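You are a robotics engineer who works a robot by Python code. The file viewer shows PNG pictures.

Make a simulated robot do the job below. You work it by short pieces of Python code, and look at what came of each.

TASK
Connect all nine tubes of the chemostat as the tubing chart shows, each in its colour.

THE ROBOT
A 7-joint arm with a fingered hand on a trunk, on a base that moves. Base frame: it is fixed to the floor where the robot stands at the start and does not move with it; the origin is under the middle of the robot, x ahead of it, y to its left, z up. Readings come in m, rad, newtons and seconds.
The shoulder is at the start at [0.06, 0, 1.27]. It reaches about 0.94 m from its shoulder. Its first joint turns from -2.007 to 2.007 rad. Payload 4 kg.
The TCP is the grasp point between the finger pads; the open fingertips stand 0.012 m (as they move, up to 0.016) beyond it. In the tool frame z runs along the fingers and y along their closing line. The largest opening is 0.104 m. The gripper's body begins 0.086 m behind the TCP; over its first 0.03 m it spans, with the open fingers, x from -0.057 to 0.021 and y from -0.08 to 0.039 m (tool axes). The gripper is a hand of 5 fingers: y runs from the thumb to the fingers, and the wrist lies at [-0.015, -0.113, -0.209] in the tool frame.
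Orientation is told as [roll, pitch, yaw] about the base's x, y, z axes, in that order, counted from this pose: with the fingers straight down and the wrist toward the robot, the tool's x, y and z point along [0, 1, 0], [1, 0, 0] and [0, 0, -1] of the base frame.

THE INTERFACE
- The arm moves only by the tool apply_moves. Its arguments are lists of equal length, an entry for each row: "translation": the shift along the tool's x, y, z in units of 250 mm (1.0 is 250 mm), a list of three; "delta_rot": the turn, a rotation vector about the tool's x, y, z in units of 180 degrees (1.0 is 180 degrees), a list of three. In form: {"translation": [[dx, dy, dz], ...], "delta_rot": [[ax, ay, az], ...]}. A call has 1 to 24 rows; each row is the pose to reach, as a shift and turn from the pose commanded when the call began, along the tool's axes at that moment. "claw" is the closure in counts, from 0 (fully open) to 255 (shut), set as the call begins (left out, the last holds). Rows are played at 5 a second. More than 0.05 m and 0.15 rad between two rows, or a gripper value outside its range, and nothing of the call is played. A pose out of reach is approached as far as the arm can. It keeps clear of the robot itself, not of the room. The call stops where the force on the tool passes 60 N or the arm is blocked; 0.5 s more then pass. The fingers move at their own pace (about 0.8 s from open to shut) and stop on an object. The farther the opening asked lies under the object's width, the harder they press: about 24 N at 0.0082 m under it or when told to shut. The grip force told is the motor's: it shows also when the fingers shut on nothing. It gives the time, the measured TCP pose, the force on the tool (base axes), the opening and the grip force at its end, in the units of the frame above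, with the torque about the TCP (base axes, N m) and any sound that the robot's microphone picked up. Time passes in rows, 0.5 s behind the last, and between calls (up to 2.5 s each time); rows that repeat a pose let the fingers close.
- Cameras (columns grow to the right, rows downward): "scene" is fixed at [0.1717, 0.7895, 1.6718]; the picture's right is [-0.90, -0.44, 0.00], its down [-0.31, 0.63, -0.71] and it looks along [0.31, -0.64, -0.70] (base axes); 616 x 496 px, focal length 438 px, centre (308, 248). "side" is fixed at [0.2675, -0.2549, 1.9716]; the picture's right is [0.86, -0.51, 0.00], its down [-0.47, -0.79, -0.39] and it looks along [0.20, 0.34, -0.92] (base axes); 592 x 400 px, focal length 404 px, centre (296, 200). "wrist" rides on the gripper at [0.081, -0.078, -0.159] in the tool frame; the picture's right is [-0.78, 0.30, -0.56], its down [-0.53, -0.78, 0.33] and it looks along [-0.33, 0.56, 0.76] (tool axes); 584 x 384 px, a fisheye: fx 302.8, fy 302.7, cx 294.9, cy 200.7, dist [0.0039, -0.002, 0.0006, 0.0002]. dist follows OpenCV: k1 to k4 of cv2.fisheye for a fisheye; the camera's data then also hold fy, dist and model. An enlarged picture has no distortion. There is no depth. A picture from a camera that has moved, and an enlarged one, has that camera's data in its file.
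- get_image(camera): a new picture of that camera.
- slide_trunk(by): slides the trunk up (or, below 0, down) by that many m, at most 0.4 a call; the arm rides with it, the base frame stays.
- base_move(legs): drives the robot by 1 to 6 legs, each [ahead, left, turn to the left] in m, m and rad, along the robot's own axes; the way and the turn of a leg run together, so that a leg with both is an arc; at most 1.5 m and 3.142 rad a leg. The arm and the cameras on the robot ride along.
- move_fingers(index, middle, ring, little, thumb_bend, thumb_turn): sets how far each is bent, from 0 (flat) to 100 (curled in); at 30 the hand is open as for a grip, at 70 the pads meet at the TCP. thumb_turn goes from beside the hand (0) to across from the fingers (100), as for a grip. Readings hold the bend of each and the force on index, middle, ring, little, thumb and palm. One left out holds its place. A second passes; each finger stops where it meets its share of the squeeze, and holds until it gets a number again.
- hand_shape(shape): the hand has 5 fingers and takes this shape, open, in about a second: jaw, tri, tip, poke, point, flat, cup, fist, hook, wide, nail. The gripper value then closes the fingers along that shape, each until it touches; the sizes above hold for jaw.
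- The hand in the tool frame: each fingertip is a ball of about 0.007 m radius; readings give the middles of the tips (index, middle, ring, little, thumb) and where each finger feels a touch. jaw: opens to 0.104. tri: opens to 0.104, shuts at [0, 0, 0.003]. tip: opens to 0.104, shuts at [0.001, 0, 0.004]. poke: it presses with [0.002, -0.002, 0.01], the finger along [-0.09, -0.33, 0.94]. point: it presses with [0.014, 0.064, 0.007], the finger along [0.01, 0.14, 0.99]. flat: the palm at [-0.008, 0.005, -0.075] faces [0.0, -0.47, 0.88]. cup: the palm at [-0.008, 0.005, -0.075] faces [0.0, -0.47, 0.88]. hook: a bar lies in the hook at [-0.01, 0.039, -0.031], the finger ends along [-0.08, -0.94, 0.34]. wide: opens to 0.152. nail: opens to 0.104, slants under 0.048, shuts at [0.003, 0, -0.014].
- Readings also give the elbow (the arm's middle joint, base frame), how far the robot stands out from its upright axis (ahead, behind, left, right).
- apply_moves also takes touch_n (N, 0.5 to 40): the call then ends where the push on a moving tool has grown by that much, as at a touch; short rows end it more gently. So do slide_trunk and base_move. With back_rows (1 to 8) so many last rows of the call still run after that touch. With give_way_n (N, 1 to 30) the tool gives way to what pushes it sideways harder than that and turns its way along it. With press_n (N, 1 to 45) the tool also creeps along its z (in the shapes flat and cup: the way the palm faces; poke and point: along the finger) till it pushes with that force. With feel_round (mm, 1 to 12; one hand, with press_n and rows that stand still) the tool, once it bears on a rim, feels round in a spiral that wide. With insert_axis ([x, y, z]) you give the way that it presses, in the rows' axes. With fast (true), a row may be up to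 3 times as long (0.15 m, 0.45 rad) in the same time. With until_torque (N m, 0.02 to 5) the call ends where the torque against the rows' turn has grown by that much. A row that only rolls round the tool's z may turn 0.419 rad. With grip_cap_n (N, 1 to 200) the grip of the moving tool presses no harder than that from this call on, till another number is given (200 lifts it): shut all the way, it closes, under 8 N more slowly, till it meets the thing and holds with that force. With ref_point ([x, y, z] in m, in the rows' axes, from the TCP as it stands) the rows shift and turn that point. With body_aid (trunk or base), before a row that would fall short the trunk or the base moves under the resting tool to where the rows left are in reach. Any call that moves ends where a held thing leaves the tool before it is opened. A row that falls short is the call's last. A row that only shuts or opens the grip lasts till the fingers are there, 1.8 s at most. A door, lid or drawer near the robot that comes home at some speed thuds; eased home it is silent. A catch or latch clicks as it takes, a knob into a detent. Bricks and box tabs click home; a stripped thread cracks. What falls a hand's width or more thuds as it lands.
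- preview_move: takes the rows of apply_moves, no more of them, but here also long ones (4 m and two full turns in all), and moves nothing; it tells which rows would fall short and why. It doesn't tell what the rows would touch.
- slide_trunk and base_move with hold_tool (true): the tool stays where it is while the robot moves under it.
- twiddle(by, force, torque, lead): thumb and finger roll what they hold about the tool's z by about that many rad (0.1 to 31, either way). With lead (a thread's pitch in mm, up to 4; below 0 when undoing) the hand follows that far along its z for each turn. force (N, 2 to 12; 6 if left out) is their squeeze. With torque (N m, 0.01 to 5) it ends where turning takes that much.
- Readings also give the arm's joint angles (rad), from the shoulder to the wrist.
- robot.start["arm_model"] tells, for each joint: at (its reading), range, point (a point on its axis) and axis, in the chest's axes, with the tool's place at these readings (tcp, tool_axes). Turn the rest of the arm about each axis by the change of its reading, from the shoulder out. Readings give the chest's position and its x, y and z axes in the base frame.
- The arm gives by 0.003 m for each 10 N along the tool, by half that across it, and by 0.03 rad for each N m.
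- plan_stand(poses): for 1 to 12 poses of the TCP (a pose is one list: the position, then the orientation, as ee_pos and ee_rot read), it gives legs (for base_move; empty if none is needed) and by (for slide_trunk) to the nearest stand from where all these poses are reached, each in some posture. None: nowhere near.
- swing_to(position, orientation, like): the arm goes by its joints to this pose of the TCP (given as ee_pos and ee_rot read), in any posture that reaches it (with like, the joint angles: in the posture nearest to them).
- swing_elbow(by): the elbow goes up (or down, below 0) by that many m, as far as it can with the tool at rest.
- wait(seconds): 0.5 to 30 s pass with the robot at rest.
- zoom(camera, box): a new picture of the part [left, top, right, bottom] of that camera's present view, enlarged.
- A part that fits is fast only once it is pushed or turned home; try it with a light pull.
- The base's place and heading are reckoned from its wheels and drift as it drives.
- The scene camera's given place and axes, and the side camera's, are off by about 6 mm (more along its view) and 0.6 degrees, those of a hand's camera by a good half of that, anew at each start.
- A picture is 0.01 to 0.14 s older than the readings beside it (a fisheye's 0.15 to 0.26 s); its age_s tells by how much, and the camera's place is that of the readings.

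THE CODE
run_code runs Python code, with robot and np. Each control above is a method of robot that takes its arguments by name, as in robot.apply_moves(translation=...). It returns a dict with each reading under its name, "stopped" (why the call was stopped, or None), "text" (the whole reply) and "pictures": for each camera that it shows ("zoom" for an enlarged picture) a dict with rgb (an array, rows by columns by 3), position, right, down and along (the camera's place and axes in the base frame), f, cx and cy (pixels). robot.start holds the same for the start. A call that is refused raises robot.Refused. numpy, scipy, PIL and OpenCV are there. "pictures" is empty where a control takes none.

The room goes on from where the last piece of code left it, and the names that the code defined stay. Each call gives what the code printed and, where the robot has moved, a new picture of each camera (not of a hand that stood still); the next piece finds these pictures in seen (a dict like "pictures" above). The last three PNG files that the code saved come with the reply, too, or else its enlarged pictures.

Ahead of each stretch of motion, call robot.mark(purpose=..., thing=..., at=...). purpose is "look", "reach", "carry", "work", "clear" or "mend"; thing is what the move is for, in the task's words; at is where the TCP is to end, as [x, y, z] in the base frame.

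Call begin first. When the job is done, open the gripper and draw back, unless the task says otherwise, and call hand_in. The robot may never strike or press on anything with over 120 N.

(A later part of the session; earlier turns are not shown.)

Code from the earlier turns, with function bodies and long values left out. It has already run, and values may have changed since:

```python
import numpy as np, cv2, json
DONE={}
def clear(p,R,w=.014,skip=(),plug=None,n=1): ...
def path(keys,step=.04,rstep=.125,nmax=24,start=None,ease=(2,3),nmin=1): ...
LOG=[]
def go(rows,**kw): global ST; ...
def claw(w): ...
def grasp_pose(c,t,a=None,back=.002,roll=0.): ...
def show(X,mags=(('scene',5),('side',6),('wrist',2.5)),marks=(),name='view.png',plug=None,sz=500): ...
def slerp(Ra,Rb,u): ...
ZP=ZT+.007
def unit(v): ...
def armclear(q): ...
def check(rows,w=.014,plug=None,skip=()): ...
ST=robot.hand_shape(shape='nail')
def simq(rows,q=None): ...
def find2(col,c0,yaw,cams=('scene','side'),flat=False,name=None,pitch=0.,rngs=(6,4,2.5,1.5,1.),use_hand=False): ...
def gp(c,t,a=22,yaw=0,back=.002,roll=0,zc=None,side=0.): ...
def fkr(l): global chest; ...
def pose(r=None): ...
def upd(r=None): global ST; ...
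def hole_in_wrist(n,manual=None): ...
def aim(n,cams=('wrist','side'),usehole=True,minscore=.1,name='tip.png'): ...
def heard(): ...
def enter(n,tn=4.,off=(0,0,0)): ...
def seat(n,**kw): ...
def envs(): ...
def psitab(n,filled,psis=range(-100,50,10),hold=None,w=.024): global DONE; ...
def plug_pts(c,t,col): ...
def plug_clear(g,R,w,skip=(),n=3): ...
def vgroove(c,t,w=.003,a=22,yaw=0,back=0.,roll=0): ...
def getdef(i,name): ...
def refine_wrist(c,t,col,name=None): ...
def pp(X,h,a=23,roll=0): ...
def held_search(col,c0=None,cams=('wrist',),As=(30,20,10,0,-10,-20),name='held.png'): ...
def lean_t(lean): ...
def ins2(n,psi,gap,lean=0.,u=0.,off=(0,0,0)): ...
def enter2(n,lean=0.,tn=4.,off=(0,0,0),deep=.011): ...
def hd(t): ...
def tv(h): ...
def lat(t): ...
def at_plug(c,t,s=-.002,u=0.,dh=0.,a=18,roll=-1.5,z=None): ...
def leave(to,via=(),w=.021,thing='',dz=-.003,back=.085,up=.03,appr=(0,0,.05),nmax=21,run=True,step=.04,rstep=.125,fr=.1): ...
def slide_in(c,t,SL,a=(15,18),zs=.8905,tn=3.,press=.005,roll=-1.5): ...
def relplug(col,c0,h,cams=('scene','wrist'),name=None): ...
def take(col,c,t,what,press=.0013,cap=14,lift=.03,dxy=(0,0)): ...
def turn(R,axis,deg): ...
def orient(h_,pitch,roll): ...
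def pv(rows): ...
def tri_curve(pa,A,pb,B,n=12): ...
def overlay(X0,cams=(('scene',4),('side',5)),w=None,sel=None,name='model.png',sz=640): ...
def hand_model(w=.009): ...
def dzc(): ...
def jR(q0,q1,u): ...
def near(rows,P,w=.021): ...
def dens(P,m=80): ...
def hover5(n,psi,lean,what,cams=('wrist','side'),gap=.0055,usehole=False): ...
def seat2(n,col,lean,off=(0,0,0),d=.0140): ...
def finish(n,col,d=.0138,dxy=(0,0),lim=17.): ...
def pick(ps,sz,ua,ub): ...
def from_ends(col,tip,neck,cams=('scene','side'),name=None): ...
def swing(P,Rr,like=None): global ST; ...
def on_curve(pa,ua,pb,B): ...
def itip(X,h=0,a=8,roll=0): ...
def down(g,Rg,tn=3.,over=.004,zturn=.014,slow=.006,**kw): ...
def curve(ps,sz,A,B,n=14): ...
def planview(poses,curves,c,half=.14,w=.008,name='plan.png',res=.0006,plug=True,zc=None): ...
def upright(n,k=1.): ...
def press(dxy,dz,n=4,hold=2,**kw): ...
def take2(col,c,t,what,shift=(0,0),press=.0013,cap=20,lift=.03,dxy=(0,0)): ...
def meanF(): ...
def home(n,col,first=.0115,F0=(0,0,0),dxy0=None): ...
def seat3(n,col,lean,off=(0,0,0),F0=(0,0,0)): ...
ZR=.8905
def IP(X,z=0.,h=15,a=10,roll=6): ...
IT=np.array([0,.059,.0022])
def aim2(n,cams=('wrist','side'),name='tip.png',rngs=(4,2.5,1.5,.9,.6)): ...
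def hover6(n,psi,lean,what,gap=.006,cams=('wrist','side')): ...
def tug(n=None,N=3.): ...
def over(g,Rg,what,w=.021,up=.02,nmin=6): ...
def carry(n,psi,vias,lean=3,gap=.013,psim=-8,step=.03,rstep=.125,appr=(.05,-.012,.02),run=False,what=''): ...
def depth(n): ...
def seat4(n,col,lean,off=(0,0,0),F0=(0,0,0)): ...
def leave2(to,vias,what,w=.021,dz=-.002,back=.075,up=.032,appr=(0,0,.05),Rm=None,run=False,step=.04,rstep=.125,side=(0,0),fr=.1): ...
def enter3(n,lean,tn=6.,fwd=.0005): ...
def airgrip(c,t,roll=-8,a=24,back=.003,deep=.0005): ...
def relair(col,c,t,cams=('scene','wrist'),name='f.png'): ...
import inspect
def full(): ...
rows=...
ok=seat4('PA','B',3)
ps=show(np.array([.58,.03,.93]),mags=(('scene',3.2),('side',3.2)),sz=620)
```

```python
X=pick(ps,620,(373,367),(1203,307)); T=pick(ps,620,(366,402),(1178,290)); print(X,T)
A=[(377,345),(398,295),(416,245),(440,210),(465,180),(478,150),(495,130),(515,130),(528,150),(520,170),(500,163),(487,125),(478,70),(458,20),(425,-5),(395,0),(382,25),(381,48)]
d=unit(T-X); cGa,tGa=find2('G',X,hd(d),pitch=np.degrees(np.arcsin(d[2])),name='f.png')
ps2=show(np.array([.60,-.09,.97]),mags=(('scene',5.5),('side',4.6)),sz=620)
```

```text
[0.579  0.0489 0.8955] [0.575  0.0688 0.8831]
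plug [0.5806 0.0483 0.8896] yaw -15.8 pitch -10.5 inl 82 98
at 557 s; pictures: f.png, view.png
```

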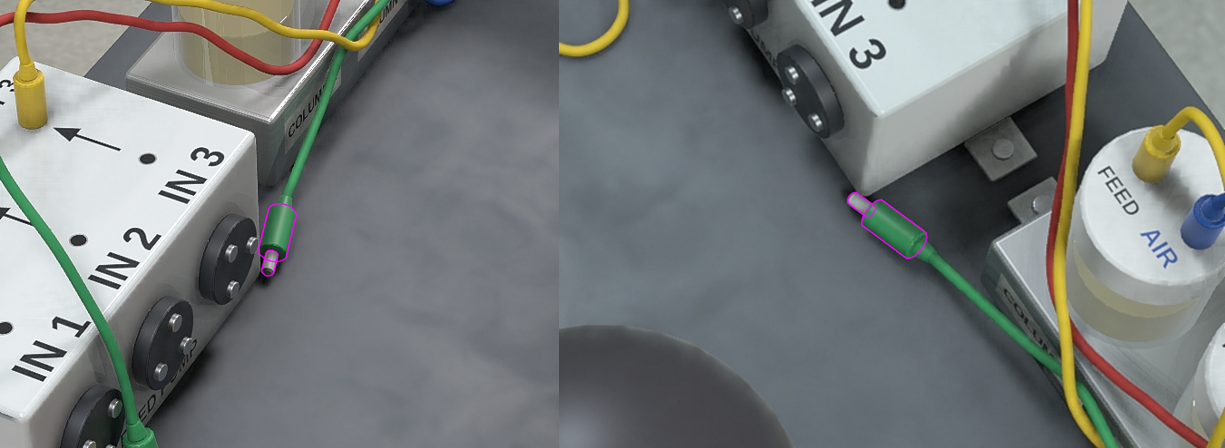

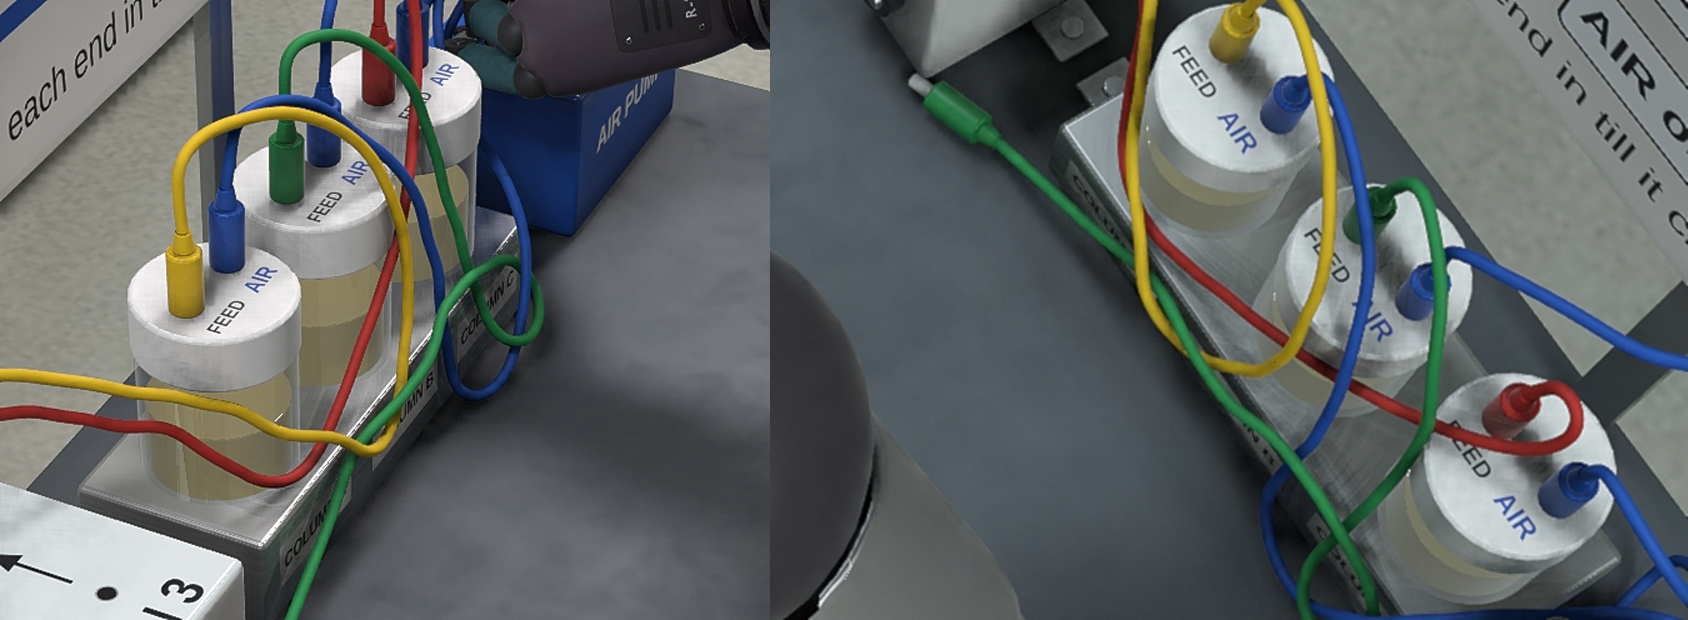

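```python
ps3=show(np.array([.60,.26,1.0]),mags=(('scene',3.4),('side',3.6)),sz=620)
```

```text
at 557 s; pictures: view.png
```

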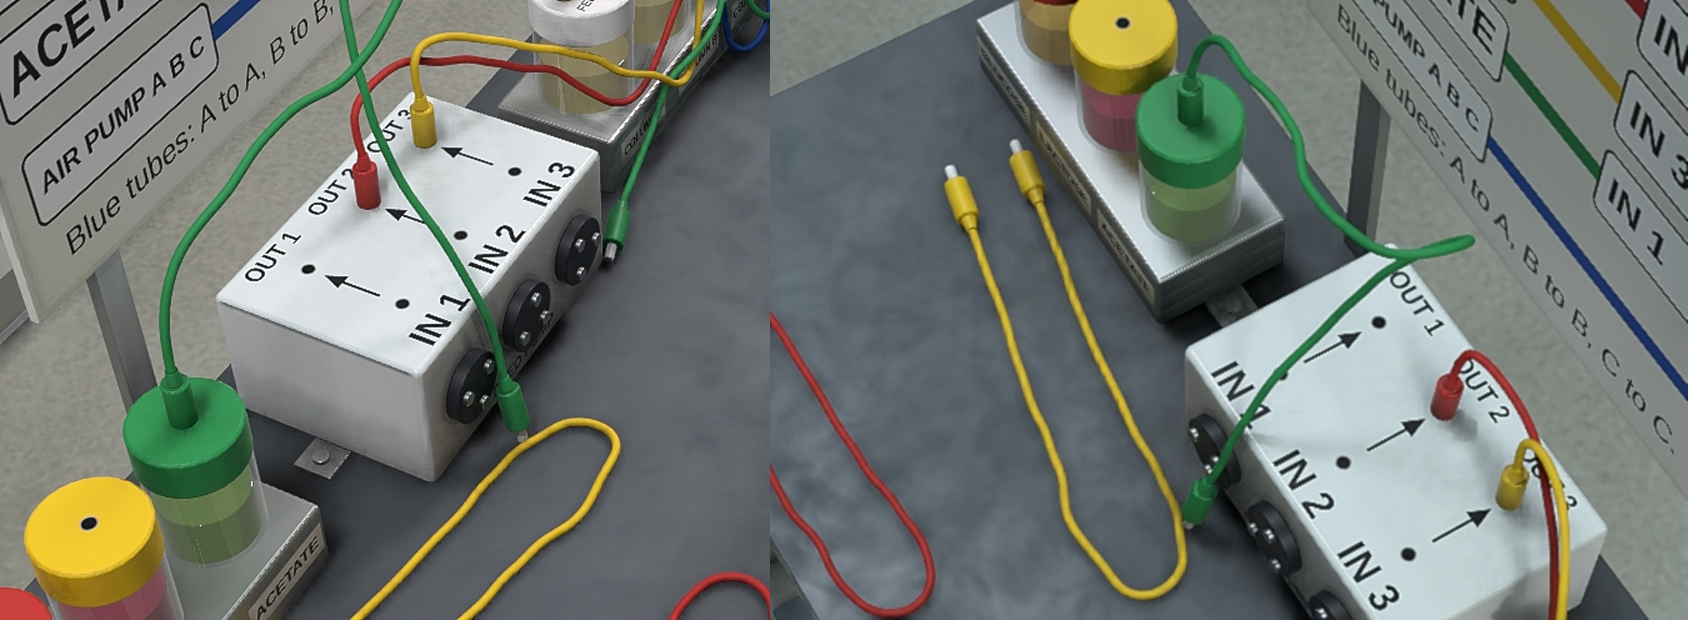

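```python
X=pick(ps3,620,(513,407),(1201,503)); T=pick(ps3,620,(522,437),(1188,526)); print(X,T)
d=unit(T-X); cGb,tGb=find2('G',X,hd(d),pitch=np.degrees(np.arcsin(d[2])),name='f.png'); print(tGb)
ps4=show(np.array([.62,.25,1.04]),mags=(('scene',3.0),('side',3.6)),sz=620)
```

```text
[0.5573 0.2159 0.9039] [0.5509 0.2172 0.8827]
plug [0.5568 0.2164 0.9049] yaw -75.8 pitch -74.2 inl 66 86
[-0.2644  0.0671 -0.9621]
at 557 s; pictures: f.png, view.png
```

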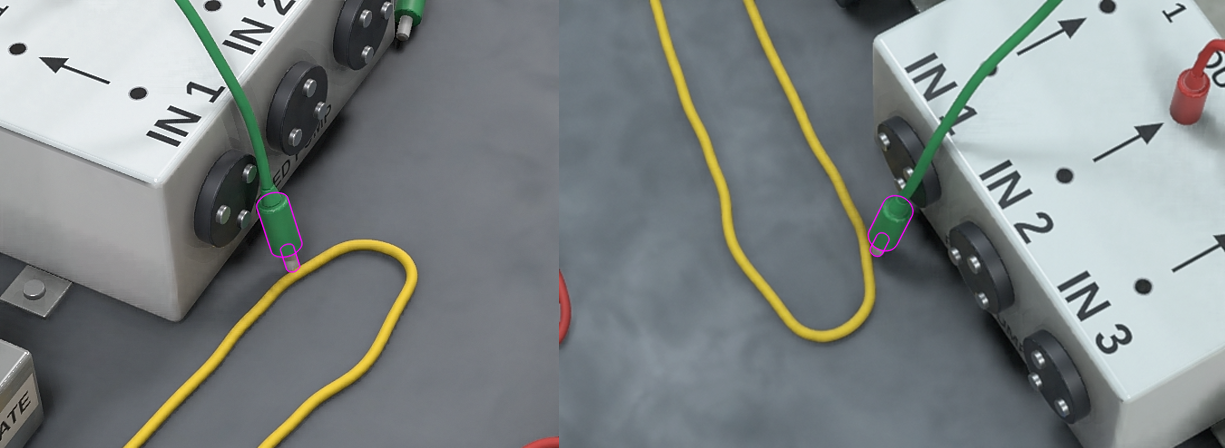

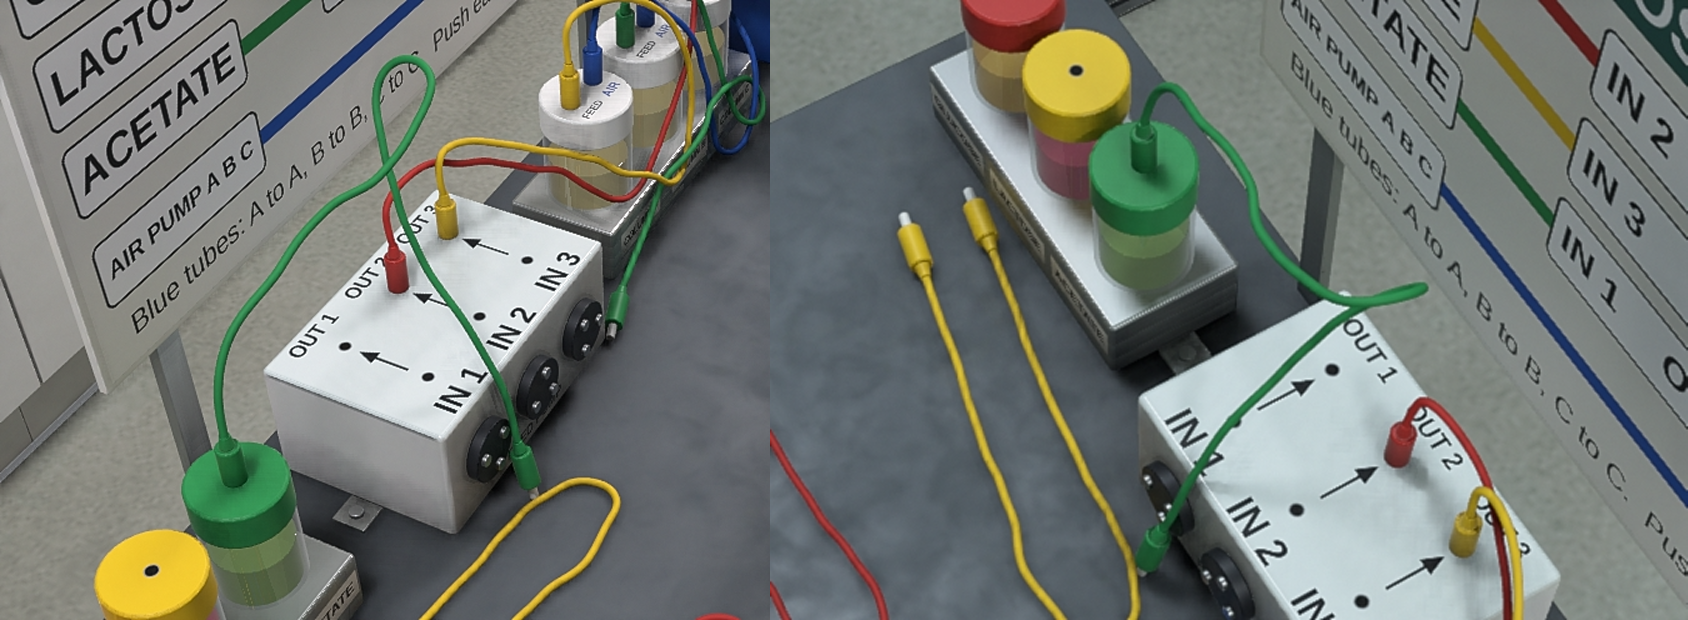

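```python
A=[(517,440),(505,385),(470,325),(425,268),(400,215),(385,150),(378,100),(385,70),(408,58),(428,75),(422,120),(398,160),(360,190),(315,218),(280,268),(238,320),(220,380),(225,440)]
B=[(1165,530),(1190,485),(1235,420),(1290,365),(1345,322),(1390,303),(1422,288),(1400,292),(1350,301),(1300,280),(1262,230),(1250,180),(1215,135),(1185,98),(1165,88),(1150,105),(1145,130)]
GMc=curve(ps4,620,A,B,28); print(GMc.round(3), np.linalg.norm(np.diff(GMc,axis=0),axis=1).sum())
H=(np.array([.0046,-.001,-.0134]),unit(np.array([.95,0,.31])))
psitab('OUT1',list(DONE),hold=H,psis=range(-90,70,10))
psitab('OUT1',list(DONE)+['IN1'],hold=H,psis=range(-90,70,10))
psitab('IN1',list(DONE)+['OUT1'],hold=H,psis=range(-90,70,10))
psitab('IN2',list(DONE)+['OUT1','IN1'],hold=H,psis=range(-90,70,10))
psitab('IN3',list(DONE)+['OUT1','IN1','IN2'],hold=H,psis=range(-90,70,10))
psitab('IN3',list(DONE)+['OUT1'],hold=H,psis=range(-90,70,10))
psitab('IN2',list(DONE)+['OUT1','IN3'],hold=H,psis=range(-90,70,10))
psitab('IN1',list(DONE)+['OUT1','IN3','IN2'],hold=H,psis=range(-90,70,10))
for a in (15,24,35):
  for rl in (-40,-20,0,20,40):
    g_,R_=grasp_pose(cGb,tGb,a=np.radians(a),back=.003,roll=np.radians(rl)); print(a,rl,R_[:,2].round(2),clear(g_,R_,.021,n=2))
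```

```text
[[0.563 0.214 0.925]
 [0.569 0.211 0.95 ]
 [0.576 0.209 0.973]
 [0.589 0.208 0.998]
 [0.598 0.209 1.011]
 [0.609 0.208 1.025]
 [0.623 0.206 1.041]
 [0.633 0.202 1.057]
 [0.641 0.198 1.068]
 [0.652 0.189 1.09 ]
 [0.659 0.18  1.105]
 [0.666 0.171 1.121]
 [0.654 0.162 1.143]
 [0.64  0.164 1.146]
 [0.63  0.171 1.141]
 [0.622 0.188 1.138]
 [0.623 0.202 1.126]
 [0.627 0.217 1.117]
 [0.626 0.235 1.12 ]
 [0.633 0.252 1.116]
 [0.636 0.267 1.118]
 [0.636 0.288 1.117]
 [0.641 0.301 1.105]
 [0.642 0.319 1.101]
 [0.647 0.338 1.088]
 [0.645 0.353 1.079]
 [0.644 0.362 1.062]
 [0.643 0.368 1.034]] 0.5404589028187636
OUT1 ['PC', 'AC', 'FC', 'ACE', 'AB', 'PB', 'OUT2', 'FB', 'AA', 'FA', 'OUT3', 'PA'] -90:-1(ACE/palm) -80:7 -70:14 -60:17 -50:17 -40:20 -30:23 -20:16 -10:9 0:3(plugOUT2/tIP) 10:0(plugOUT2/tIP) 20:-5(plugOUT2/tIP) 30:-11(plugOUT2/tIP) 40:-15(plugOUT2/tIP) 50:-11(plugOUT2/tMCP) 60:-10(board/wrist)
OUT1 ['PC', 'AC', 'FC', 'ACE', 'AB', 'PB', 'OUT2', 'FB', 'AA', 'FA', 'OUT3', 'PA', 'IN1'] -90:-1(ACE/palm) -80:0(plugIN1/tIP) -70:-5(plugIN1/tIP) -60:-11(plugIN1/tIP) -50:-15(plugIN1/tIP) -40:-11(plugIN1/tMCP) -30:-9(plugIN1/tMCP) -20:-5(plugIN1/tMCP) -10:0(plugIN1/tbase) 0:-2(plugIN1/palm) 10:-8(neckIN1/palm) 20:-7(plugIN1/iMCP) 30:-11(plugOUT2/tIP) 40:-15(plugOUT2/tIP) 50:-12(plugIN1/iPIP) 60:-10(board/wrist)
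IN1 ['PC', 'AC', 'FC', 'ACE', 'AB', 'PB', 'OUT2', 'FB', 'AA', 'FA', 'OUT3', 'PA', 'OUT1'] -90:3(plugOUT1/iDIP) -80:9 -70:14 -60:20 -50:26 -40:28 -30:29 -20:29 -10:30 0:31 10:32 20:32 30:30 40:22 50:20 60:-3(neckFA/wrist)
IN2 ['PC', 'AC', 'FC', 'ACE', 'AB', 'PB', 'OUT2', 'FB', 'AA', 'FA', 'OUT3', 'PA', 'OUT1', 'IN1'] -90:-2(plugIN1/palm) -80:-8(neckIN1/palm) -70:-7(plugIN1/iMCP) -60:-11(neckIN1/iPIP) -50:-11(neckIN1/iPIP) -40:-12(plugIN1/iPIP) -30:-10(plugIN1/iPIP) -20:-10(plugIN1/iPIP) -10:-2(plugIN1/iPIP) 0:4(plugIN1/iDIP) 10:9 20:14 30:20 40:26 50:18 60:-15(neckAA/wrist)
IN3 ['PC', 'AC', 'FC', 'ACE', 'AB', 'PB', 'OUT2', 'FB', 'AA', 'FA', 'OUT3', 'PA', 'OUT1', 'IN1', 'IN2'] -90:-2(plugIN2/palm) -80:-8(neckIN2/palm) -70:-7(plugIN2/iMCP) -60:-11(neckIN2/iPIP) -50:-11(neckIN2/iPIP) -40:-12(plugIN2/iPIP) -30:-10(plugIN2/iPIP) -20:-10(plugIN2/iPIP) -10:-3(plugIN2/iPIP) 0:3(plugIN2/iDIP) 10:9 20:14 30:20 40:22 50:9 60:-14(neckFB/wrist)
IN3 ['PC', 'AC', 'FC', 'ACE', 'AB', 'PB', 'OUT2', 'FB', 'AA', 'FA', 'OUT3', 'PA', 'OUT1'] -90:3(plugOUT3/iDIP) -80:9 -70:14 -60:15 -50:20 -40:27 -30:29 -20:31 -10:33 0:34 10:32 20:31 30:30 40:22 50:9 60:-14(neckFB/wrist)
IN2 ['PC', 'AC', 'FC', 'ACE', 'AB', 'PB', 'OUT2', 'FB', 'AA', 'FA', 'OUT3', 'PA', 'OUT1', 'IN3'] -90:3(plugOUT2/iDIP) -80:9 -70:14 -60:15 -50:20 -40:27 -30:23 -20:15 -10:9 0:3(plugIN3/tIP) 10:0(plugIN3/tIP) 20:-5(plugIN3/tIP) 30:-11(plugIN3/tIP) 40:-15(plugIN3/tIP) 50:-11(plugIN3/tMCP) 60:-15(neckAA/wrist)
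IN1 ['PC', 'AC', 'FC', 'ACE', 'AB', 'PB', 'OUT2', 'FB', 'AA', 'FA', 'OUT3', 'PA', 'OUT1', 'IN3', 'IN2'] -90:3(plugOUT1/iDIP) -80:9 -70:14 -60:20 -50:26 -40:28 -30:23 -20:15 -10:9 0:3(plugIN2/tIP) 10:0(plugIN2/tIP) 20:-5(plugIN2/tIP) 30:-11(plugIN2/tIP) 40:-15(plugIN2/tIP) 50:-11(plugIN2/tMCP) 60:-9(plugIN2/tMCP)
15 -40 [ 0.77  0.44 -0.45] [(-0.0135, 'table', 'cam'), (-0.0109, 'rollers', 'tIP')]
15 -20 [ 0.86  0.12 -0.5 ] [(0.0, 'rollers', 'ttip'), (0.0014, 'table', 'cam')]
15 0 [ 0.83 -0.21 -0.51] [(-0.0064, 'rollers', 'iDIP'), (0.0046, 'pump', 'iDIP')]
15 20 [ 0.7  -0.52 -0.5 ] [(-0.0133, 'rollers', 'itip'), (-0.0067, 'pump', 'iDIP')]
15 40 [ 0.47 -0.76 -0.45] [(-0.0181, 'pump', 'iPIP'), (-0.0159, 'rollers', 'mPIP')]
24 -40 [ 0.69  0.43 -0.58] [(-0.0115, 'rollers', 'tIP'), (-0.0005, 'pump', 'tIP')]
24 -20 [ 0.77  0.13 -0.63] [(0.0, 'rollers', 'ttip'), (0.0073, 'pump', 'lPIP')]
24 0 [ 0.74 -0.19 -0.64] [(-0.0066, 'rollers', 'rPIP'), (0.0014, 'pump', 'lPIP')]
24 20 [ 0.62 -0.48 -0.63] [(-0.015, 'rollers', 'rPIP'), (-0.0068, 'pump', 'iDIP')]
24 40 [ 0.4  -0.71 -0.58] [(-0.0193, 'pump', 'iPIP'), (-0.0162, 'rollers', 'mMCP')]
35 -40 [ 0.56  0.4  -0.72] [(-0.0124, 'rollers', 'tIP'), (-0.0014, 'pump', 'tIP')]
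35 -20 [ 0.64  0.13 -0.76] [(-0.0061, 'rollers', 'rPIP'), (-0.0037, 'pump', 'lPIP')]
35 0 [ 0.61 -0.16 -0.78] [(-0.0138, 'rollers', 'rPIP'), (-0.0093, 'pump', 'lPIP')]
35 20 [ 0.5  -0.42 -0.76] [(-0.0144, 'pump', 'lPIP'), (-0.0133, 'rollers', 'itip')]
35 40 [ 0.3  -0.62 -0.72] [(-0.0212, 'pump', 'iPIP'), (-0.0153, 'rollers', 'rPIP')]
at 557 s; pictures: none, as the robot has not moved
```

```python
A=[(190,255),(186,215),(205,193),(250,193),(305,203),(350,211),(385,226),(415,230),(435,235),(448,215),(451,150),(445,85),(420,50),(375,40),(335,50),(320,80),(321,115)]
B=[(1303,65),(1318,42),(1338,70),(1344,130),(1338,220),(1328,300),(1329,380),(1340,440),(1375,480),(1415,488),(1450,455),(1465,390),(1463,310),(1450,250),(1425,222),(1405,240)]
YRc=curve(ps,620,A,B,26); print(YRc.round(3))
A=[(180,215),(230,214),(290,222),(335,243),(370,252),(400,245),(420,190),(440,120)]
B=[(1325,50),(1335,150),(1333,230),(1324,310),(1330,375),(1370,415),(1440,470),(1500,508)]
RRc=curve(ps,620,A,B,12); print(RRc.round(3))
A=[(377,345),(398,295),(416,245),(440,210),(465,180),(478,150),(495,130)]
B=[(1228,328),(1275,370),(1325,412),(1360,460),(1400,515),(1430,540),(1470,600)]
GRc=curve(ps,620,A,B,10); print(GRc.round(3))
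print(ZR); 
B_,C_=envs(); print({k:np.round(v,3).tolist() for k,v in B_.items()})
nm,X,r=hand_model(.104); print([(n,(x*1000).round(0).tolist(),round(rr*1000)) for n,x,rr in zip(nm,X,r) if n not in('wrist','flange')][:70])
```

```text
[[ 0.672  0.11   1.001]
 [ 0.672  0.107  1.017]
 [ 0.68   0.096  1.019]
 [ 0.675  0.082  1.025]
 [ 0.665  0.063  1.017]
 [ 0.653  0.045  1.007]
 [ 0.644  0.033  0.999]
 [ 0.633  0.017  0.987]
 [ 0.62   0.001  0.976]
 [ 0.614 -0.011  0.965]
 [ 0.605 -0.028  0.948]
 [ 0.597 -0.047  0.936]
 [ 0.593 -0.062  0.924]
 [ 0.593 -0.085  0.922]
 [ 0.595 -0.096  0.934]
 [ 0.601 -0.111  0.951]
 [ 0.604 -0.113  0.976]
 [ 0.605 -0.114  0.995]
 [ 0.612 -0.11   1.019]
 [ 0.619 -0.099  1.04 ]
 [ 0.628 -0.087  1.049]
 [ 0.637 -0.07   1.059]
 [ 0.645 -0.052  1.063]
 [ 0.649 -0.037  1.066]
 [ 0.649 -0.017  1.057]
 [ 0.647 -0.013  1.034]]
[[ 0.679  0.103  1.023]
 [ 0.669  0.082  1.013]
 [ 0.658  0.058  0.998]
 [ 0.645  0.036  0.983]
 [ 0.633  0.016  0.962]
 [ 0.619 -0.004  0.943]
 [ 0.608 -0.032  0.928]
 [ 0.611 -0.063  0.93 ]
 [ 0.603 -0.068  0.958]
 [ 0.606 -0.09   0.971]
 [ 0.613 -0.118  0.977]
 [ 0.629 -0.144  0.957]]
[[ 0.585  0.03   0.897]
 [ 0.597  0.003  0.879]
 [ 0.603 -0.02   0.88 ]
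 [ 0.601 -0.04   0.9  ]
 [ 0.593 -0.048  0.927]
 [ 0.59  -0.075  0.938]
 [ 0.593 -0.107  0.933]
 [ 0.604 -0.133  0.914]
 [ 0.599 -0.147  0.931]
 [ 0.596 -0.174  0.939]]
0.8905
{'table': [[0.35, -0.445, 0.851], [0.73, 0.59, 0.881]], 'rackL': [[0.602, 0.335, 0.881], [0.68, 0.547, 0.923]], 'pump': [[0.577, 0.07, 0.881], [0.706, 0.272, 0.971]], 'rollers': [[0.566, 0.085, 0.896], [0.58, 0.257, 0.951]], 'rackC': [[0.602, -0.232, 0.881], [0.68, 0.015, 0.923]], 'air': [[0.604, -0.412, 0.881], [0.686, -0.285, 0.956]], 'board': [[0.713, -0.24, 1.02], [0.74, 0.385, 1.36]], 'post1': [[0.712, 0.3, 0.881], [0.74, 0.34, 1.05]], 'post2': [[0.712, -0.2, 0.881], [0.74, -0.16, 1.05]]}
[('itip', [2.0, 59.0, -14.0], 7), ('itip', [3.0, 68.0, -15.0], 8), ('iDIP', [3.0, 77.0, -16.0], 8), ('iDIP', [4.0, 78.0, -26.0], 8), ('iPIP', [4.0, 80.0, -35.0], 9), ('iPIP', [4.0, 73.0, -40.0], 9), ('iPIP', [5.0, 67.0, -45.0], 10), ('iPIP', [5.0, 60.0, -50.0], 10), ('iPIP', [5.0, 54.0, -55.0], 10), ('iPIP', [5.0, 47.0, -60.0], 11), ('iPIP', [6.0, 41.0, -65.0], 11), ('iPIP', [6.0, 34.0, -70.0], 12), ('iMCP', [6.0, 28.0, -75.0], 12), ('ttip', [2.0, -60.0, -15.0], 8), ('ttip', [3.0, -67.0, -18.0], 8), ('ttip', [3.0, -75.0, -20.0], 9), ('tIP', [3.0, -82.0, -23.0], 10), ('tIP', [4.0, -82.0, -32.0], 10), ('tIP', [6.0, -81.0, -41.0], 11), ('tIP', [7.0, -80.0, -51.0], 11), ('tMCP', [8.0, -79.0, -60.0], 12), ('tMCP', [8.0, -72.0, -64.0], 13), ('tMCP', [7.0, -65.0, -68.0], 14), ('tMCP', [7.0, -58.0, -72.0], 15), ('tMCP', [6.0, -51.0, -76.0], 15), ('tMCP', [6.0, -44.0, -80.0], 16), ('tMCP', [5.0, -37.0, -84.0], 17), ('tbase', [5.0, -30.0, -88.0], 18), ('mMCP', [-12.0, 28.0, -75.0], 11), ('mMCP', [-12.0, 27.0, -67.0], 11), ('mMCP', [-11.0, 27.0, -59.0], 10), ('mMCP', [-11.0, 26.0, -51.0], 10), ('mMCP', [-10.0, 26.0, -43.0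], 9), ('mPIP', [-10.0, 25.0, -35.0], 9), ('mPIP', [-9.0, 13.0, -35.0], 9), ('mDIP', [-8.0, 2.0, -35.0], 9), ('mtip', [-8.0, -4.0, -47.0], 7), ('rMCP', [-30.0, 25.0, -78.0], 11), ('rMCP', [-30.0, 24.0, -68.0], 10), ('rMCP', [-29.0, 24.0, -58.0], 10), ('rMCP', [-28.0, 23.0, -49.0], 10), ('rPIP', [-28.0, 22.0, -39.0], 9), ('rPIP', [-26.0, 10.0, -40.0], 9), ('rDIP', [-24.0, -1.0, -42.0], 9), ('rtip', [-24.0, -7.0, -55.0], 7), ('lMCP', [-47.0, 20.0, -86.0], 11), ('lMCP', [-47.0, 19.0, -76.0], 10), ('lMCP', [-46.0, 18.0, -67.0], 10), ('lMCP', [-46.0, 17.0, -57.0], 10), ('lPIP', [-46.0, 16.0, -48.0], 9), ('lPIP', [-42.0, 7.0, -48.0], 9), ('lDIP', [-39.0, -2.0, -49.0], 8), ('ltip', [-36.0, -9.0, -62.0], 7), ('palm', [-38.0, 15.0, -88.0], 18), ('palm', [-38.0, -10.0, -103.0], 18), ('palm', [-38.0, -35.0, -118.0], 18), ('palm', [-18.0, 15.0, -88.0], 18), ('palm', [-18.0, -10.0, -103.0], 18), ('palm', [-18.0, -35.0, -118.0], 18), ('palm', [4.0, 15.0, -88.0], 18), ('palm', [4.0, -10.0, -103.0], 18), ('palm', [4.0, -35.0, -118.0], 18), ('ring', [10.0, -61.0, -129.0], 5), ('ring', [8.0, -53.0, -134.0], 5), ('ring', [2.0, -46.0, -139.0], 5), ('ring', [-6.0, -41.0, -142.0], 5), ('ring', [-16.0, -40.0, -142.0], 5), ('ring', [-25.0, -42.0, -141.0], 5), ('ring', [-33.0, -47.0, -138.0], 5), ('ring', [-39.0, -54.0, -134.0], 5)]
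at 557 s; pictures: none, as the robot has not moved
```

```python
print(IT)
for i,r in enumerate(LOG):
    if r['width']>.09: print(i,round(r['time']),r['shape'],np.round(r['ee_pos'],3),(np.array(r['fingertips'])*1000).round(0).tolist(),r['bend'])
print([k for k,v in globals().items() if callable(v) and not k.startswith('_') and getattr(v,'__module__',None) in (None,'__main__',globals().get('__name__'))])
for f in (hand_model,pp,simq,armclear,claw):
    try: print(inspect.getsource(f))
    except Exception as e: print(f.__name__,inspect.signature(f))
```

```text
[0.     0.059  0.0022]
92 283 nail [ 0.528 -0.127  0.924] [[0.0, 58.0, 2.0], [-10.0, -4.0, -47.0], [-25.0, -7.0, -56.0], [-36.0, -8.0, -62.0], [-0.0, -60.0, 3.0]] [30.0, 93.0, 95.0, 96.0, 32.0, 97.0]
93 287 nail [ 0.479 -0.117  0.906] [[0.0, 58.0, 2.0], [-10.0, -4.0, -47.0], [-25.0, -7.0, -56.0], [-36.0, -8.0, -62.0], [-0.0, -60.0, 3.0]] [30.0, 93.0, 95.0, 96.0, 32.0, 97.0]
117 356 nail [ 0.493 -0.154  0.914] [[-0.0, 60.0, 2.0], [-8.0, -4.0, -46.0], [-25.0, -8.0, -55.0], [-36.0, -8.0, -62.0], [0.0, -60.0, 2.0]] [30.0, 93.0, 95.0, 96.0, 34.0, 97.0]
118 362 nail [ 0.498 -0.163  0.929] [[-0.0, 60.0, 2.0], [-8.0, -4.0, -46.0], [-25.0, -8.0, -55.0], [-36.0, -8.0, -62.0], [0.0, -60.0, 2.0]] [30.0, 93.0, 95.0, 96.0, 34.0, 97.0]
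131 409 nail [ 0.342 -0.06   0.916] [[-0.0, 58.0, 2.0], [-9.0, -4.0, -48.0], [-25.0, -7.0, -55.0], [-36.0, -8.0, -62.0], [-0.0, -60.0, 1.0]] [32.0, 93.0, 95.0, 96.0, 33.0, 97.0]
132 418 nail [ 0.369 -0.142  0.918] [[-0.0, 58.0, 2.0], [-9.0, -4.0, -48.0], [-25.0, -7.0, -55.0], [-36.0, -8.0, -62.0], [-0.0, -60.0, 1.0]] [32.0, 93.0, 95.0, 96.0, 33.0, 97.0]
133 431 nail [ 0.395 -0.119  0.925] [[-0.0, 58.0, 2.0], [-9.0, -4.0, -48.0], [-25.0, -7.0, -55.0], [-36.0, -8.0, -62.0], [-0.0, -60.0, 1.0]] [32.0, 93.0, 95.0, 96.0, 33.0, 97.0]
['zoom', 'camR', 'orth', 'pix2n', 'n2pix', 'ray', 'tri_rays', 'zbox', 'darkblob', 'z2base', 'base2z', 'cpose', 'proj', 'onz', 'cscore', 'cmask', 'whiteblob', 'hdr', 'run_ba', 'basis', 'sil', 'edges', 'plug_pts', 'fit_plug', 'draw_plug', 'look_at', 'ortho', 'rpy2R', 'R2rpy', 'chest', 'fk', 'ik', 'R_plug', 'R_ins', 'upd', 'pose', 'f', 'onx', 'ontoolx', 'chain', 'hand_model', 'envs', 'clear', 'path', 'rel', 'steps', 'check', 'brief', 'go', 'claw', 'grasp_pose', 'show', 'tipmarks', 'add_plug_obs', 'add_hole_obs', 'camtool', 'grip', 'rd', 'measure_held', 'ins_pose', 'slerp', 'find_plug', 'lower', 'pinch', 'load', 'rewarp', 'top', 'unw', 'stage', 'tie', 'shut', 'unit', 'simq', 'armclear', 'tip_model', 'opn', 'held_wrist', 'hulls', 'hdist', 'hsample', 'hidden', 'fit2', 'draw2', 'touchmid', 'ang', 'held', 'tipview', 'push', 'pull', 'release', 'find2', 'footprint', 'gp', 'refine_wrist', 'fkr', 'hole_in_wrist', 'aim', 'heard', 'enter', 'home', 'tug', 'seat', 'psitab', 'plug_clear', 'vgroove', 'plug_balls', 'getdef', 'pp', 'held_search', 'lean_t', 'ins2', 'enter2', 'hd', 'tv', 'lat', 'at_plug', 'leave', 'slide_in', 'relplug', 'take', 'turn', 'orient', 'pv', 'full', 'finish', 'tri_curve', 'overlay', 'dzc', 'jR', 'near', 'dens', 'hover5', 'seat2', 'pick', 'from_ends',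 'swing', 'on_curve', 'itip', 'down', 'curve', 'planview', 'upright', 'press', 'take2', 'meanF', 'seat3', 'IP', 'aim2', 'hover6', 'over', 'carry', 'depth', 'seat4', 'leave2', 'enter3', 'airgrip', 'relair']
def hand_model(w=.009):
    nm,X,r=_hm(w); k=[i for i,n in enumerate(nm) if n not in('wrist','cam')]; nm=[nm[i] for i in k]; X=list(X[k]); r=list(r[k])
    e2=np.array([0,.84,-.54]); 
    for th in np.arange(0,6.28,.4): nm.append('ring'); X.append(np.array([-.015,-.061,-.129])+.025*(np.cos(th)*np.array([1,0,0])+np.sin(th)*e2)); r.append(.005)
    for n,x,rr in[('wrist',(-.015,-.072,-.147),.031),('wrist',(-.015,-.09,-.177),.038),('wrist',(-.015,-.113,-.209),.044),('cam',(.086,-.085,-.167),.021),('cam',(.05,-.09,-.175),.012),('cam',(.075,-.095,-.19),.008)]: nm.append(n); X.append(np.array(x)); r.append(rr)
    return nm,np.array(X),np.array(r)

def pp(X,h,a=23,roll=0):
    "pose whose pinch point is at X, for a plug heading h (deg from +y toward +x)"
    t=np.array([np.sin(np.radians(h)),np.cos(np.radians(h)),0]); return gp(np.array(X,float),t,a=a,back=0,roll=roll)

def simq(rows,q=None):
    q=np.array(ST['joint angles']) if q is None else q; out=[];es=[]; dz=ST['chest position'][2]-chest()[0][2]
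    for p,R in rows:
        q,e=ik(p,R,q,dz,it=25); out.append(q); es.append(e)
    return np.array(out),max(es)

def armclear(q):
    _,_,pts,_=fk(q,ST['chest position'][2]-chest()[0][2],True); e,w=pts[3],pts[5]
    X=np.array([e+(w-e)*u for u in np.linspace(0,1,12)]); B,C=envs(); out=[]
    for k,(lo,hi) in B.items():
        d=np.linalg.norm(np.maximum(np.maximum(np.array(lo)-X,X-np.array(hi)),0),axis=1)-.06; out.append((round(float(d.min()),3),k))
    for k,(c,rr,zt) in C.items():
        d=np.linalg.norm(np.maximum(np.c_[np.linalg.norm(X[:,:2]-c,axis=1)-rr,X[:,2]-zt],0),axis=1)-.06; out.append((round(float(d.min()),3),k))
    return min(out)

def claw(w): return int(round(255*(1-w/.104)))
at 557 s; pictures: none, as the robot has not moved
```

```python
_hm2=hand_model
def hand_model(w=.009):
    if w<.06: return _hm2(w)
    nm,X,r=_hm2(.021); k=[i for i,n in enumerate(nm) if n[0] not in 'it']; nm=[nm[i] for i in k]; X=list(X[k]); r=list(r[k])
    for names,P,rs in((('itip','iDIP','iPIP','iMCP'),[(0,59,2),(1,57,-17),(3,49,-37),(6,28,-75)],(7,8.5,9.5,12)),(('ttip','tIP','tMCP','tbase'),[(0,-60,2),(3,-59,-21),(7,-54,-58),(5,-30,-88)],(8,10,12,18))):
        P=np.array(P)/1000.
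        for j in range(3):
            for u in np.linspace(0,1,4,endpoint=False): nm.append(names[j+(u>.5)]); X.append(P[j]+(P[j+1]-P[j])*u); r.append((rs[j]+(rs[j+1]-rs[j])*u)/1000)
        nm.append(names[3]); X.append(P[3]); r.append(rs[3]/1000)
    return nm,np.array(X),np.array(r)
def tdist(p,R,P,w):
    nm,X,r=hand_model(w); D=np.linalg.norm((p+X@R.T)[:,None]-P[None],axis=2)-r[:,None]-.0025; k=np.unravel_index(D.argmin(),D.shape)[0]; return round(D.min()*1000),nm[k]
TB=np.r_[dens(YRc,100),dens(RRc,60)]
for h in(-30,-15,0,15,30):
  for a in(-10,0,14):
    for rl in(4,8.5,16):
        p_,R_=IP((.602,.041),0,h,a,rl); c=clear(p_,R_,.104,skip=('table',)); ct=[x for x in clear(p_,R_,.104,n=8) if x[1]=='table'][0]
        if c[0]>.004: print(h,a,rl,c,ct,'tubes',tdist(p_,R_,TB,.104),'thumb',(p_+R_@[0,-.06,.002]).round(3))
```

```text
-30 -10 4 (0.013, 'colA', 'lMCP') (0.0029, 'table', 'itip') tubes (13, 'lMCP') thumb [ 0.499 -0.018  0.899]
-30 -10 8.5 (0.0093, 'colA', 'lMCP') (0.0029, 'table', 'itip') tubes (10, 'lMCP') thumb [ 0.5   -0.018  0.908]
-30 -10 16 (0.0048, 'pump', 'iMCP') (0.0029, 'table', 'itip') tubes (4, 'lMCP') thumb [ 0.503 -0.016  0.923]
-15 -10 4 (0.0057, 'pump', 'iMCP') (0.0029, 'table', 'itip') tubes (27, 'lMCP') thumb [0.487 0.01  0.899]
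-15 0 4 (0.0155, 'colA', 'lMCP') (0.0029, 'table', 'itip') tubes (19, 'lMCP') thumb [0.487 0.01  0.899]
-15 0 8.5 (0.0094, 'colA', 'lMCP') (0.0029, 'table', 'itip') tubes (15, 'lMCP') thumb [0.488 0.011 0.908]
-15 14 4 (0.0088, 'colA', 'palm') (0.0029, 'table', 'itip') tubes (9, 'lMCP') thumb [0.487 0.01  0.899]
0 0 4 (0.011, 'pump', 'iMCP') (0.0029, 'table', 'itip') tubes (33, 'rMCP') thumb [0.483 0.041 0.899]
0 0 8.5 (0.011, 'pump', 'iMCP') (0.0029, 'table', 'itip') tubes (27, 'rMCP') thumb [0.484 0.041 0.908]
0 0 16 (0.0111, 'pump', 'iMCP') (0.0029, 'table', 'itip') tubes (17, 'rMCP') thumb [0.488 0.041 0.923]
0 14 4 (0.0118, 'rackC', 'iPIP') (0.0029, 'table', 'itip') tubes (26, 'rMCP') thumb [0.483 0.041 0.899]
0 14 8.5 (0.0112, 'rackC', 'iPIP') (0.0029, 'table', 'itip') tubes (21, 'rMCP') thumb [0.484 0.041 0.908]
0 14 16 (0.0086, 'colA', 'palm') (0.0029, 'table', 'itip') tubes (12, 'rMCP') thumb [0.488 0.041 0.923]
15 0 4 (0.0045, 'pump', 'palm') (0.0029, 'table', 'itip') tubes (42, 'rMCP') thumb [0.487 0.072 0.899]
15 0 8.5 (0.0054, 'pump', 'palm') (0.0029, 'table', 'itip') tubes (36, 'rMCP') thumb [0.488 0.071 0.908]
15 0 16 (0.0091, 'pump', 'iMCP') (0.0029, 'table', 'itip') tubes (25, 'rMCP') thumb [0.492 0.071 0.923]
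15 14 4 (0.0137, 'rackC', 'iDIP') (0.0029, 'table', 'itip') tubes (37, 'iPIP') thumb [0.487 0.072 0.899]
15 14 8.5 (0.0124, 'rackC', 'iPIP') (0.0029, 'table', 'itip') tubes (34, 'iPIP') thumb [0.488 0.071 0.908]
15 14 16 (0.0108, 'rackC', 'iPIP') (0.0029, 'table', 'itip') tubes (24, 'mMCP') thumb [0.492 0.071 0.923]
30 0 16 (0.007, 'pump', 'palm') (0.0029, 'table', 'itip') tubes (32, 'iPIP') thumb [0.503 0.098 0.923]
30 14 4 (0.0145, 'pump', 'palm') (0.0029, 'table', 'itip') tubes (40, 'iPIP') thumb [0.499 0.1   0.899]
30 14 8.5 (0.0138, 'rackC', 'iDIP') (0.0029, 'table', 'itip') tubes (36, 'iPIP') thumb [0.5   0.1   0.908]
30 14 16 (0.0111, 'rackC', 'iPIP') (0.0029, 'table', 'itip') tubes (30, 'iPIP') thumb [0.503 0.098 0.923]
at 557 s; pictures: none, as the robot has not moved
```

```python
for X,h in(((.54,.04),-30),((.53,.03),-35),((.52,.02),-45),((.51,.01),-55),((.52,.04),-20)):
    g_,R_=pp((X[0],X[1],ZP),h,23,-1); print(X,h,clear(g_,R_,.021,skip=('table',),n=2),tdist(g_,R_,TB,.021))
p,R=pose(); print(p,R[:,2])
P1=IP((.545,.02),.06,-12,8,5); print(P1[0])
mid=(np.array([.50,-.20,1.01]),slerp(R,P1[1],.42))
d=unit(np.r_[R[:2,2],0]); p1=p+[0,0,-.001]
keys=[(p1-d*.03+[0,0,.004],R),(p1-d*.075+[-.012,-.012,.02],slerp(R,P1[1],.04)),(np.array([.535,-.27,1.0]),slerp(R,P1[1],.2)),mid]
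rowsA=[(p1,R),(p1,R)]+path(keys,step=.035,rstep=.125,start=(p1,R),ease=(4,1),nmax=21)
check(rowsA[3:],w=.021); print([int(clear(*r,.021)[0]*1000) for r in rowsA]); print(simq(rowsA)[0][::3].round(2)); print(np.array([r[0] for r in rowsA]).round(3))
ps5=show(np.array([.60,-.24,.98]),mags=(('scene',6),('side',5)),sz=560)
```

```text
(0.54, 0.04) -30 [(0.0009, 'rackC', 'lMCP'), (0.0019, 'pump', 'iPIP')] (7, 'lMCP')
(0.53, 0.03) -35 [(0.0065, 'rackC', 'lMCP'), (0.0083, 'pump', 'iPIP')] (9, 'palm')
(0.52, 0.02) -45 [(0.0092, 'rackC', 'lMCP'), (0.0112, 'colA', 'lMCP')] (11, 'palm')
(0.51, 0.01) -55 [(0.0129, 'rackC', 'lMCP'), (0.016, 'colA', 'lMCP')] (16, 'palm')
(0.52, 0.04) -20 [(0.012, 'pump', 'iPIP'), (0.0251, 'rollers', 'iPIP')] (28, 'lMCP')
[ 0.6516 -0.3153  0.9653] [ 0.7413 -0.5468 -0.3892]
[0.4878 0.0075 0.9578]
rows 9 steps [0.031 0.113] least 1 (0.0051, 'colC', 'iPIP') end (0.0824, 'colC', 'iDIP') forearm (0.125, 'table') qend [ 0.24  0.51 -0.41  2.16 -1.06 -0.71 -0.11] ik 0.0
   ['every row is in reach']
[2, 2, 5, 7, 5, 12, 30, 44, 54, 64, 75, 82]
[[ 0.37  1.06 -0.41  1.59 -0.81 -1.07 -0.67]
 [ 0.36  1.03 -0.42  1.66 -0.8  -1.1  -0.71]
 [ 0.35  0.85 -0.44  1.92 -0.86 -1.1  -0.66]
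 [ 0.29  0.62 -0.44  2.09 -0.98 -0.86 -0.32]]
[[ 0.652 -0.315  0.964]
 [ 0.652 -0.315  0.964]
 [ 0.646 -0.312  0.965]
 [ 0.636 -0.305  0.967]
 [ 0.62  -0.296  0.971]
 [ 0.597 -0.288  0.979]
 [ 0.568 -0.28   0.988]
 [ 0.548 -0.271  0.995]
 [ 0.532 -0.255  1.   ]
 [ 0.519 -0.234  1.005]
 [ 0.506 -0.212  1.008]
 [ 0.5   -0.2    1.01 ]]
at 557 s; pictures: scene, wrist, side, view.png
```

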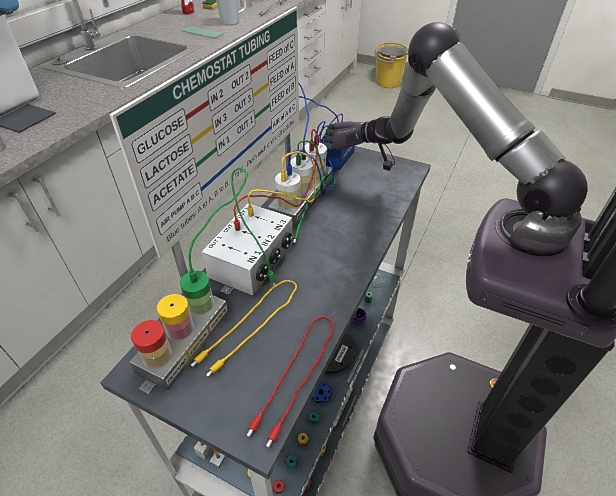

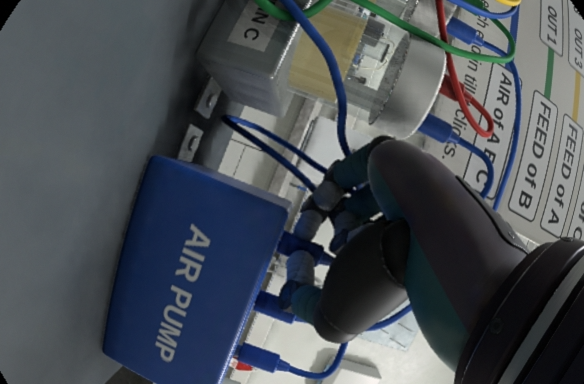

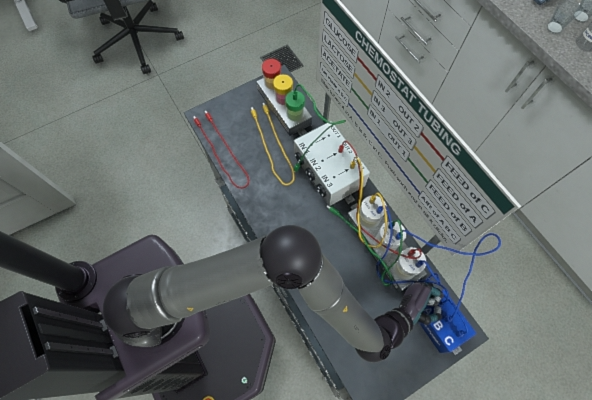

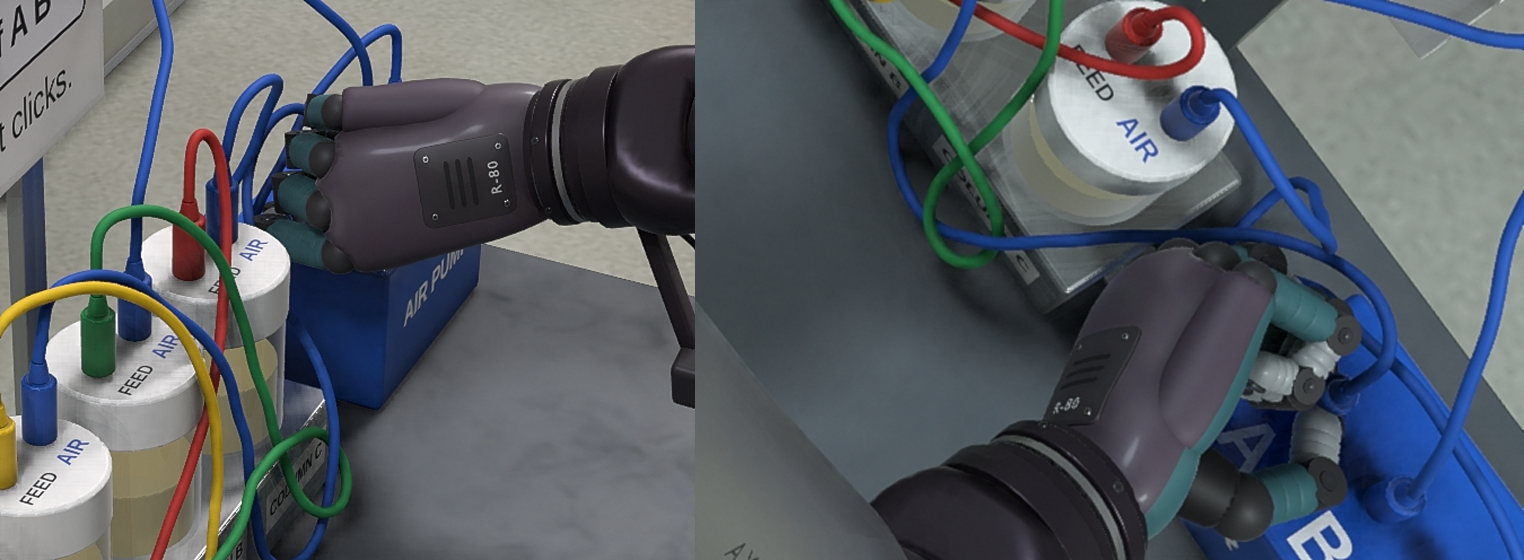

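```python
p,R=pose(); d=unit(np.r_[R[:2,2],0]); p1=p+[0,0,-.0005]
P1=IP((.56,.03),.045,-8,8,5)
mid=(np.array([.495,-.21,1.005]),slerp(R,P1[1],.40))
keys=[(p1-d*.028+[-.002,-.001,.004],R),(p1+[-.085,.014,.018],slerp(R,P1[1],.03)),(np.array([.52,-.285,1.0]),slerp(R,P1[1],.2)),mid]
rowsA=[(p1,R),(p1,R)]+path(keys,step=.035,rstep=.125,start=(p1,R),ease=(4,1),nmax=21)
ok=check(rowsA[3:],w=.020); print([int(clear(*r,.020)[0]*1000) for r in rowsA])
# second leg, previewed from the end of the first
kB=[(np.array([.47,-.12,1.0]),slerp(R,P1[1],.68)),IP((.53,.02),.06,-12,8,5),IP((.59,.04),.036,0,8,5),IP((.602,.041),.018,0,8,5)]
rowsB=path(kB,step=.04,rstep=.125,start=mid,ease=(1,3)); qs,e=simq(rowsA+rowsB); print(qs[::3].round(2),e); print([int(clear(*r,.104)[0]*1000) for r in rowsB],[tdist(*r,np.r_[TB,dens(GRc,40)],.104)[0] for r in rowsB])
if ok:
    robot.mark(purpose='clear',thing='blue tube end in air pump A',at=mid[0].tolist()); go(rowsA,claw=claw(.020))
    cGa,tGa=find2('G',cGa,hd(tGa),pitch=-10,name='f.png')
```

```text
rows 9 steps [0.032 0.115] least 0 (0.0076, 'air', 'itip') end (0.0852, 'colC', 'iDIP') forearm (0.125, 'table') qend [ 0.25  0.54 -0.43  2.17 -1.   -0.76 -0.18] ik 0.0
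   ['every row is in reach']
[2, 2, 5, 7, 11, 21, 46, 60, 67, 73, 80, 85]
[[ 0.37  1.06 -0.41  1.59 -0.81 -1.07 -0.67]
 [ 0.36  1.03 -0.42  1.66 -0.81 -1.1  -0.7 ]
 [ 0.39  0.88 -0.46  1.9  -0.88 -1.16 -0.68]
 [ 0.31  0.65 -0.46  2.1  -0.97 -0.92 -0.36]
 [ 0.23  0.51 -0.42  2.18 -1.01 -0.71 -0.11]
 [ 0.18  0.41 -0.28  2.22 -1.16 -0.46  0.38]
 [ 0.16  0.45 -0.1   2.18 -1.43 -0.32  1.03]
 [-0.    0.63 -0.04  2.02 -1.19 -0.18  1.22]] 8.866422809708934e-05
[62, 68, 66, 69, 77, 73, 70, 63, 36, 22, 17, 16] [74, 66, 63, 66, 71, 70, 68, 66, 39, 21, 14, 14]
t 560.5 stop None pos [0.4909, -0.2096, 1.0065] F [0.2, -0.1, 0.4] T [0.0, -0.02, 0.01] w 0.0203 grip 0.2 ff [0.0, 0.0, 0.0, 0.0, 0.0, 0.0]
  q [0.248, 0.529, -0.433, 2.183, -0.988, -0.761, -0.19] elbow [0.2317, -0.042, 1.4767] trunk [-0.756, 0.234] tips [0.0015, 0.0177, -0.0134] [0.0032, -0.0182, -0.0152]
  > joints allow a turn about the tool's z of: [6.283, -5.061]
  > stops so far: 1
  off [-3.7739  0.0655  0.7413] [-0.18  0.08 -0.11]
plug [0.5805 0.0483 0.8896] yaw -15.7 pitch -10.0 inl 84 110
at 561 s; pictures: scene, wrist, side, f.png
```

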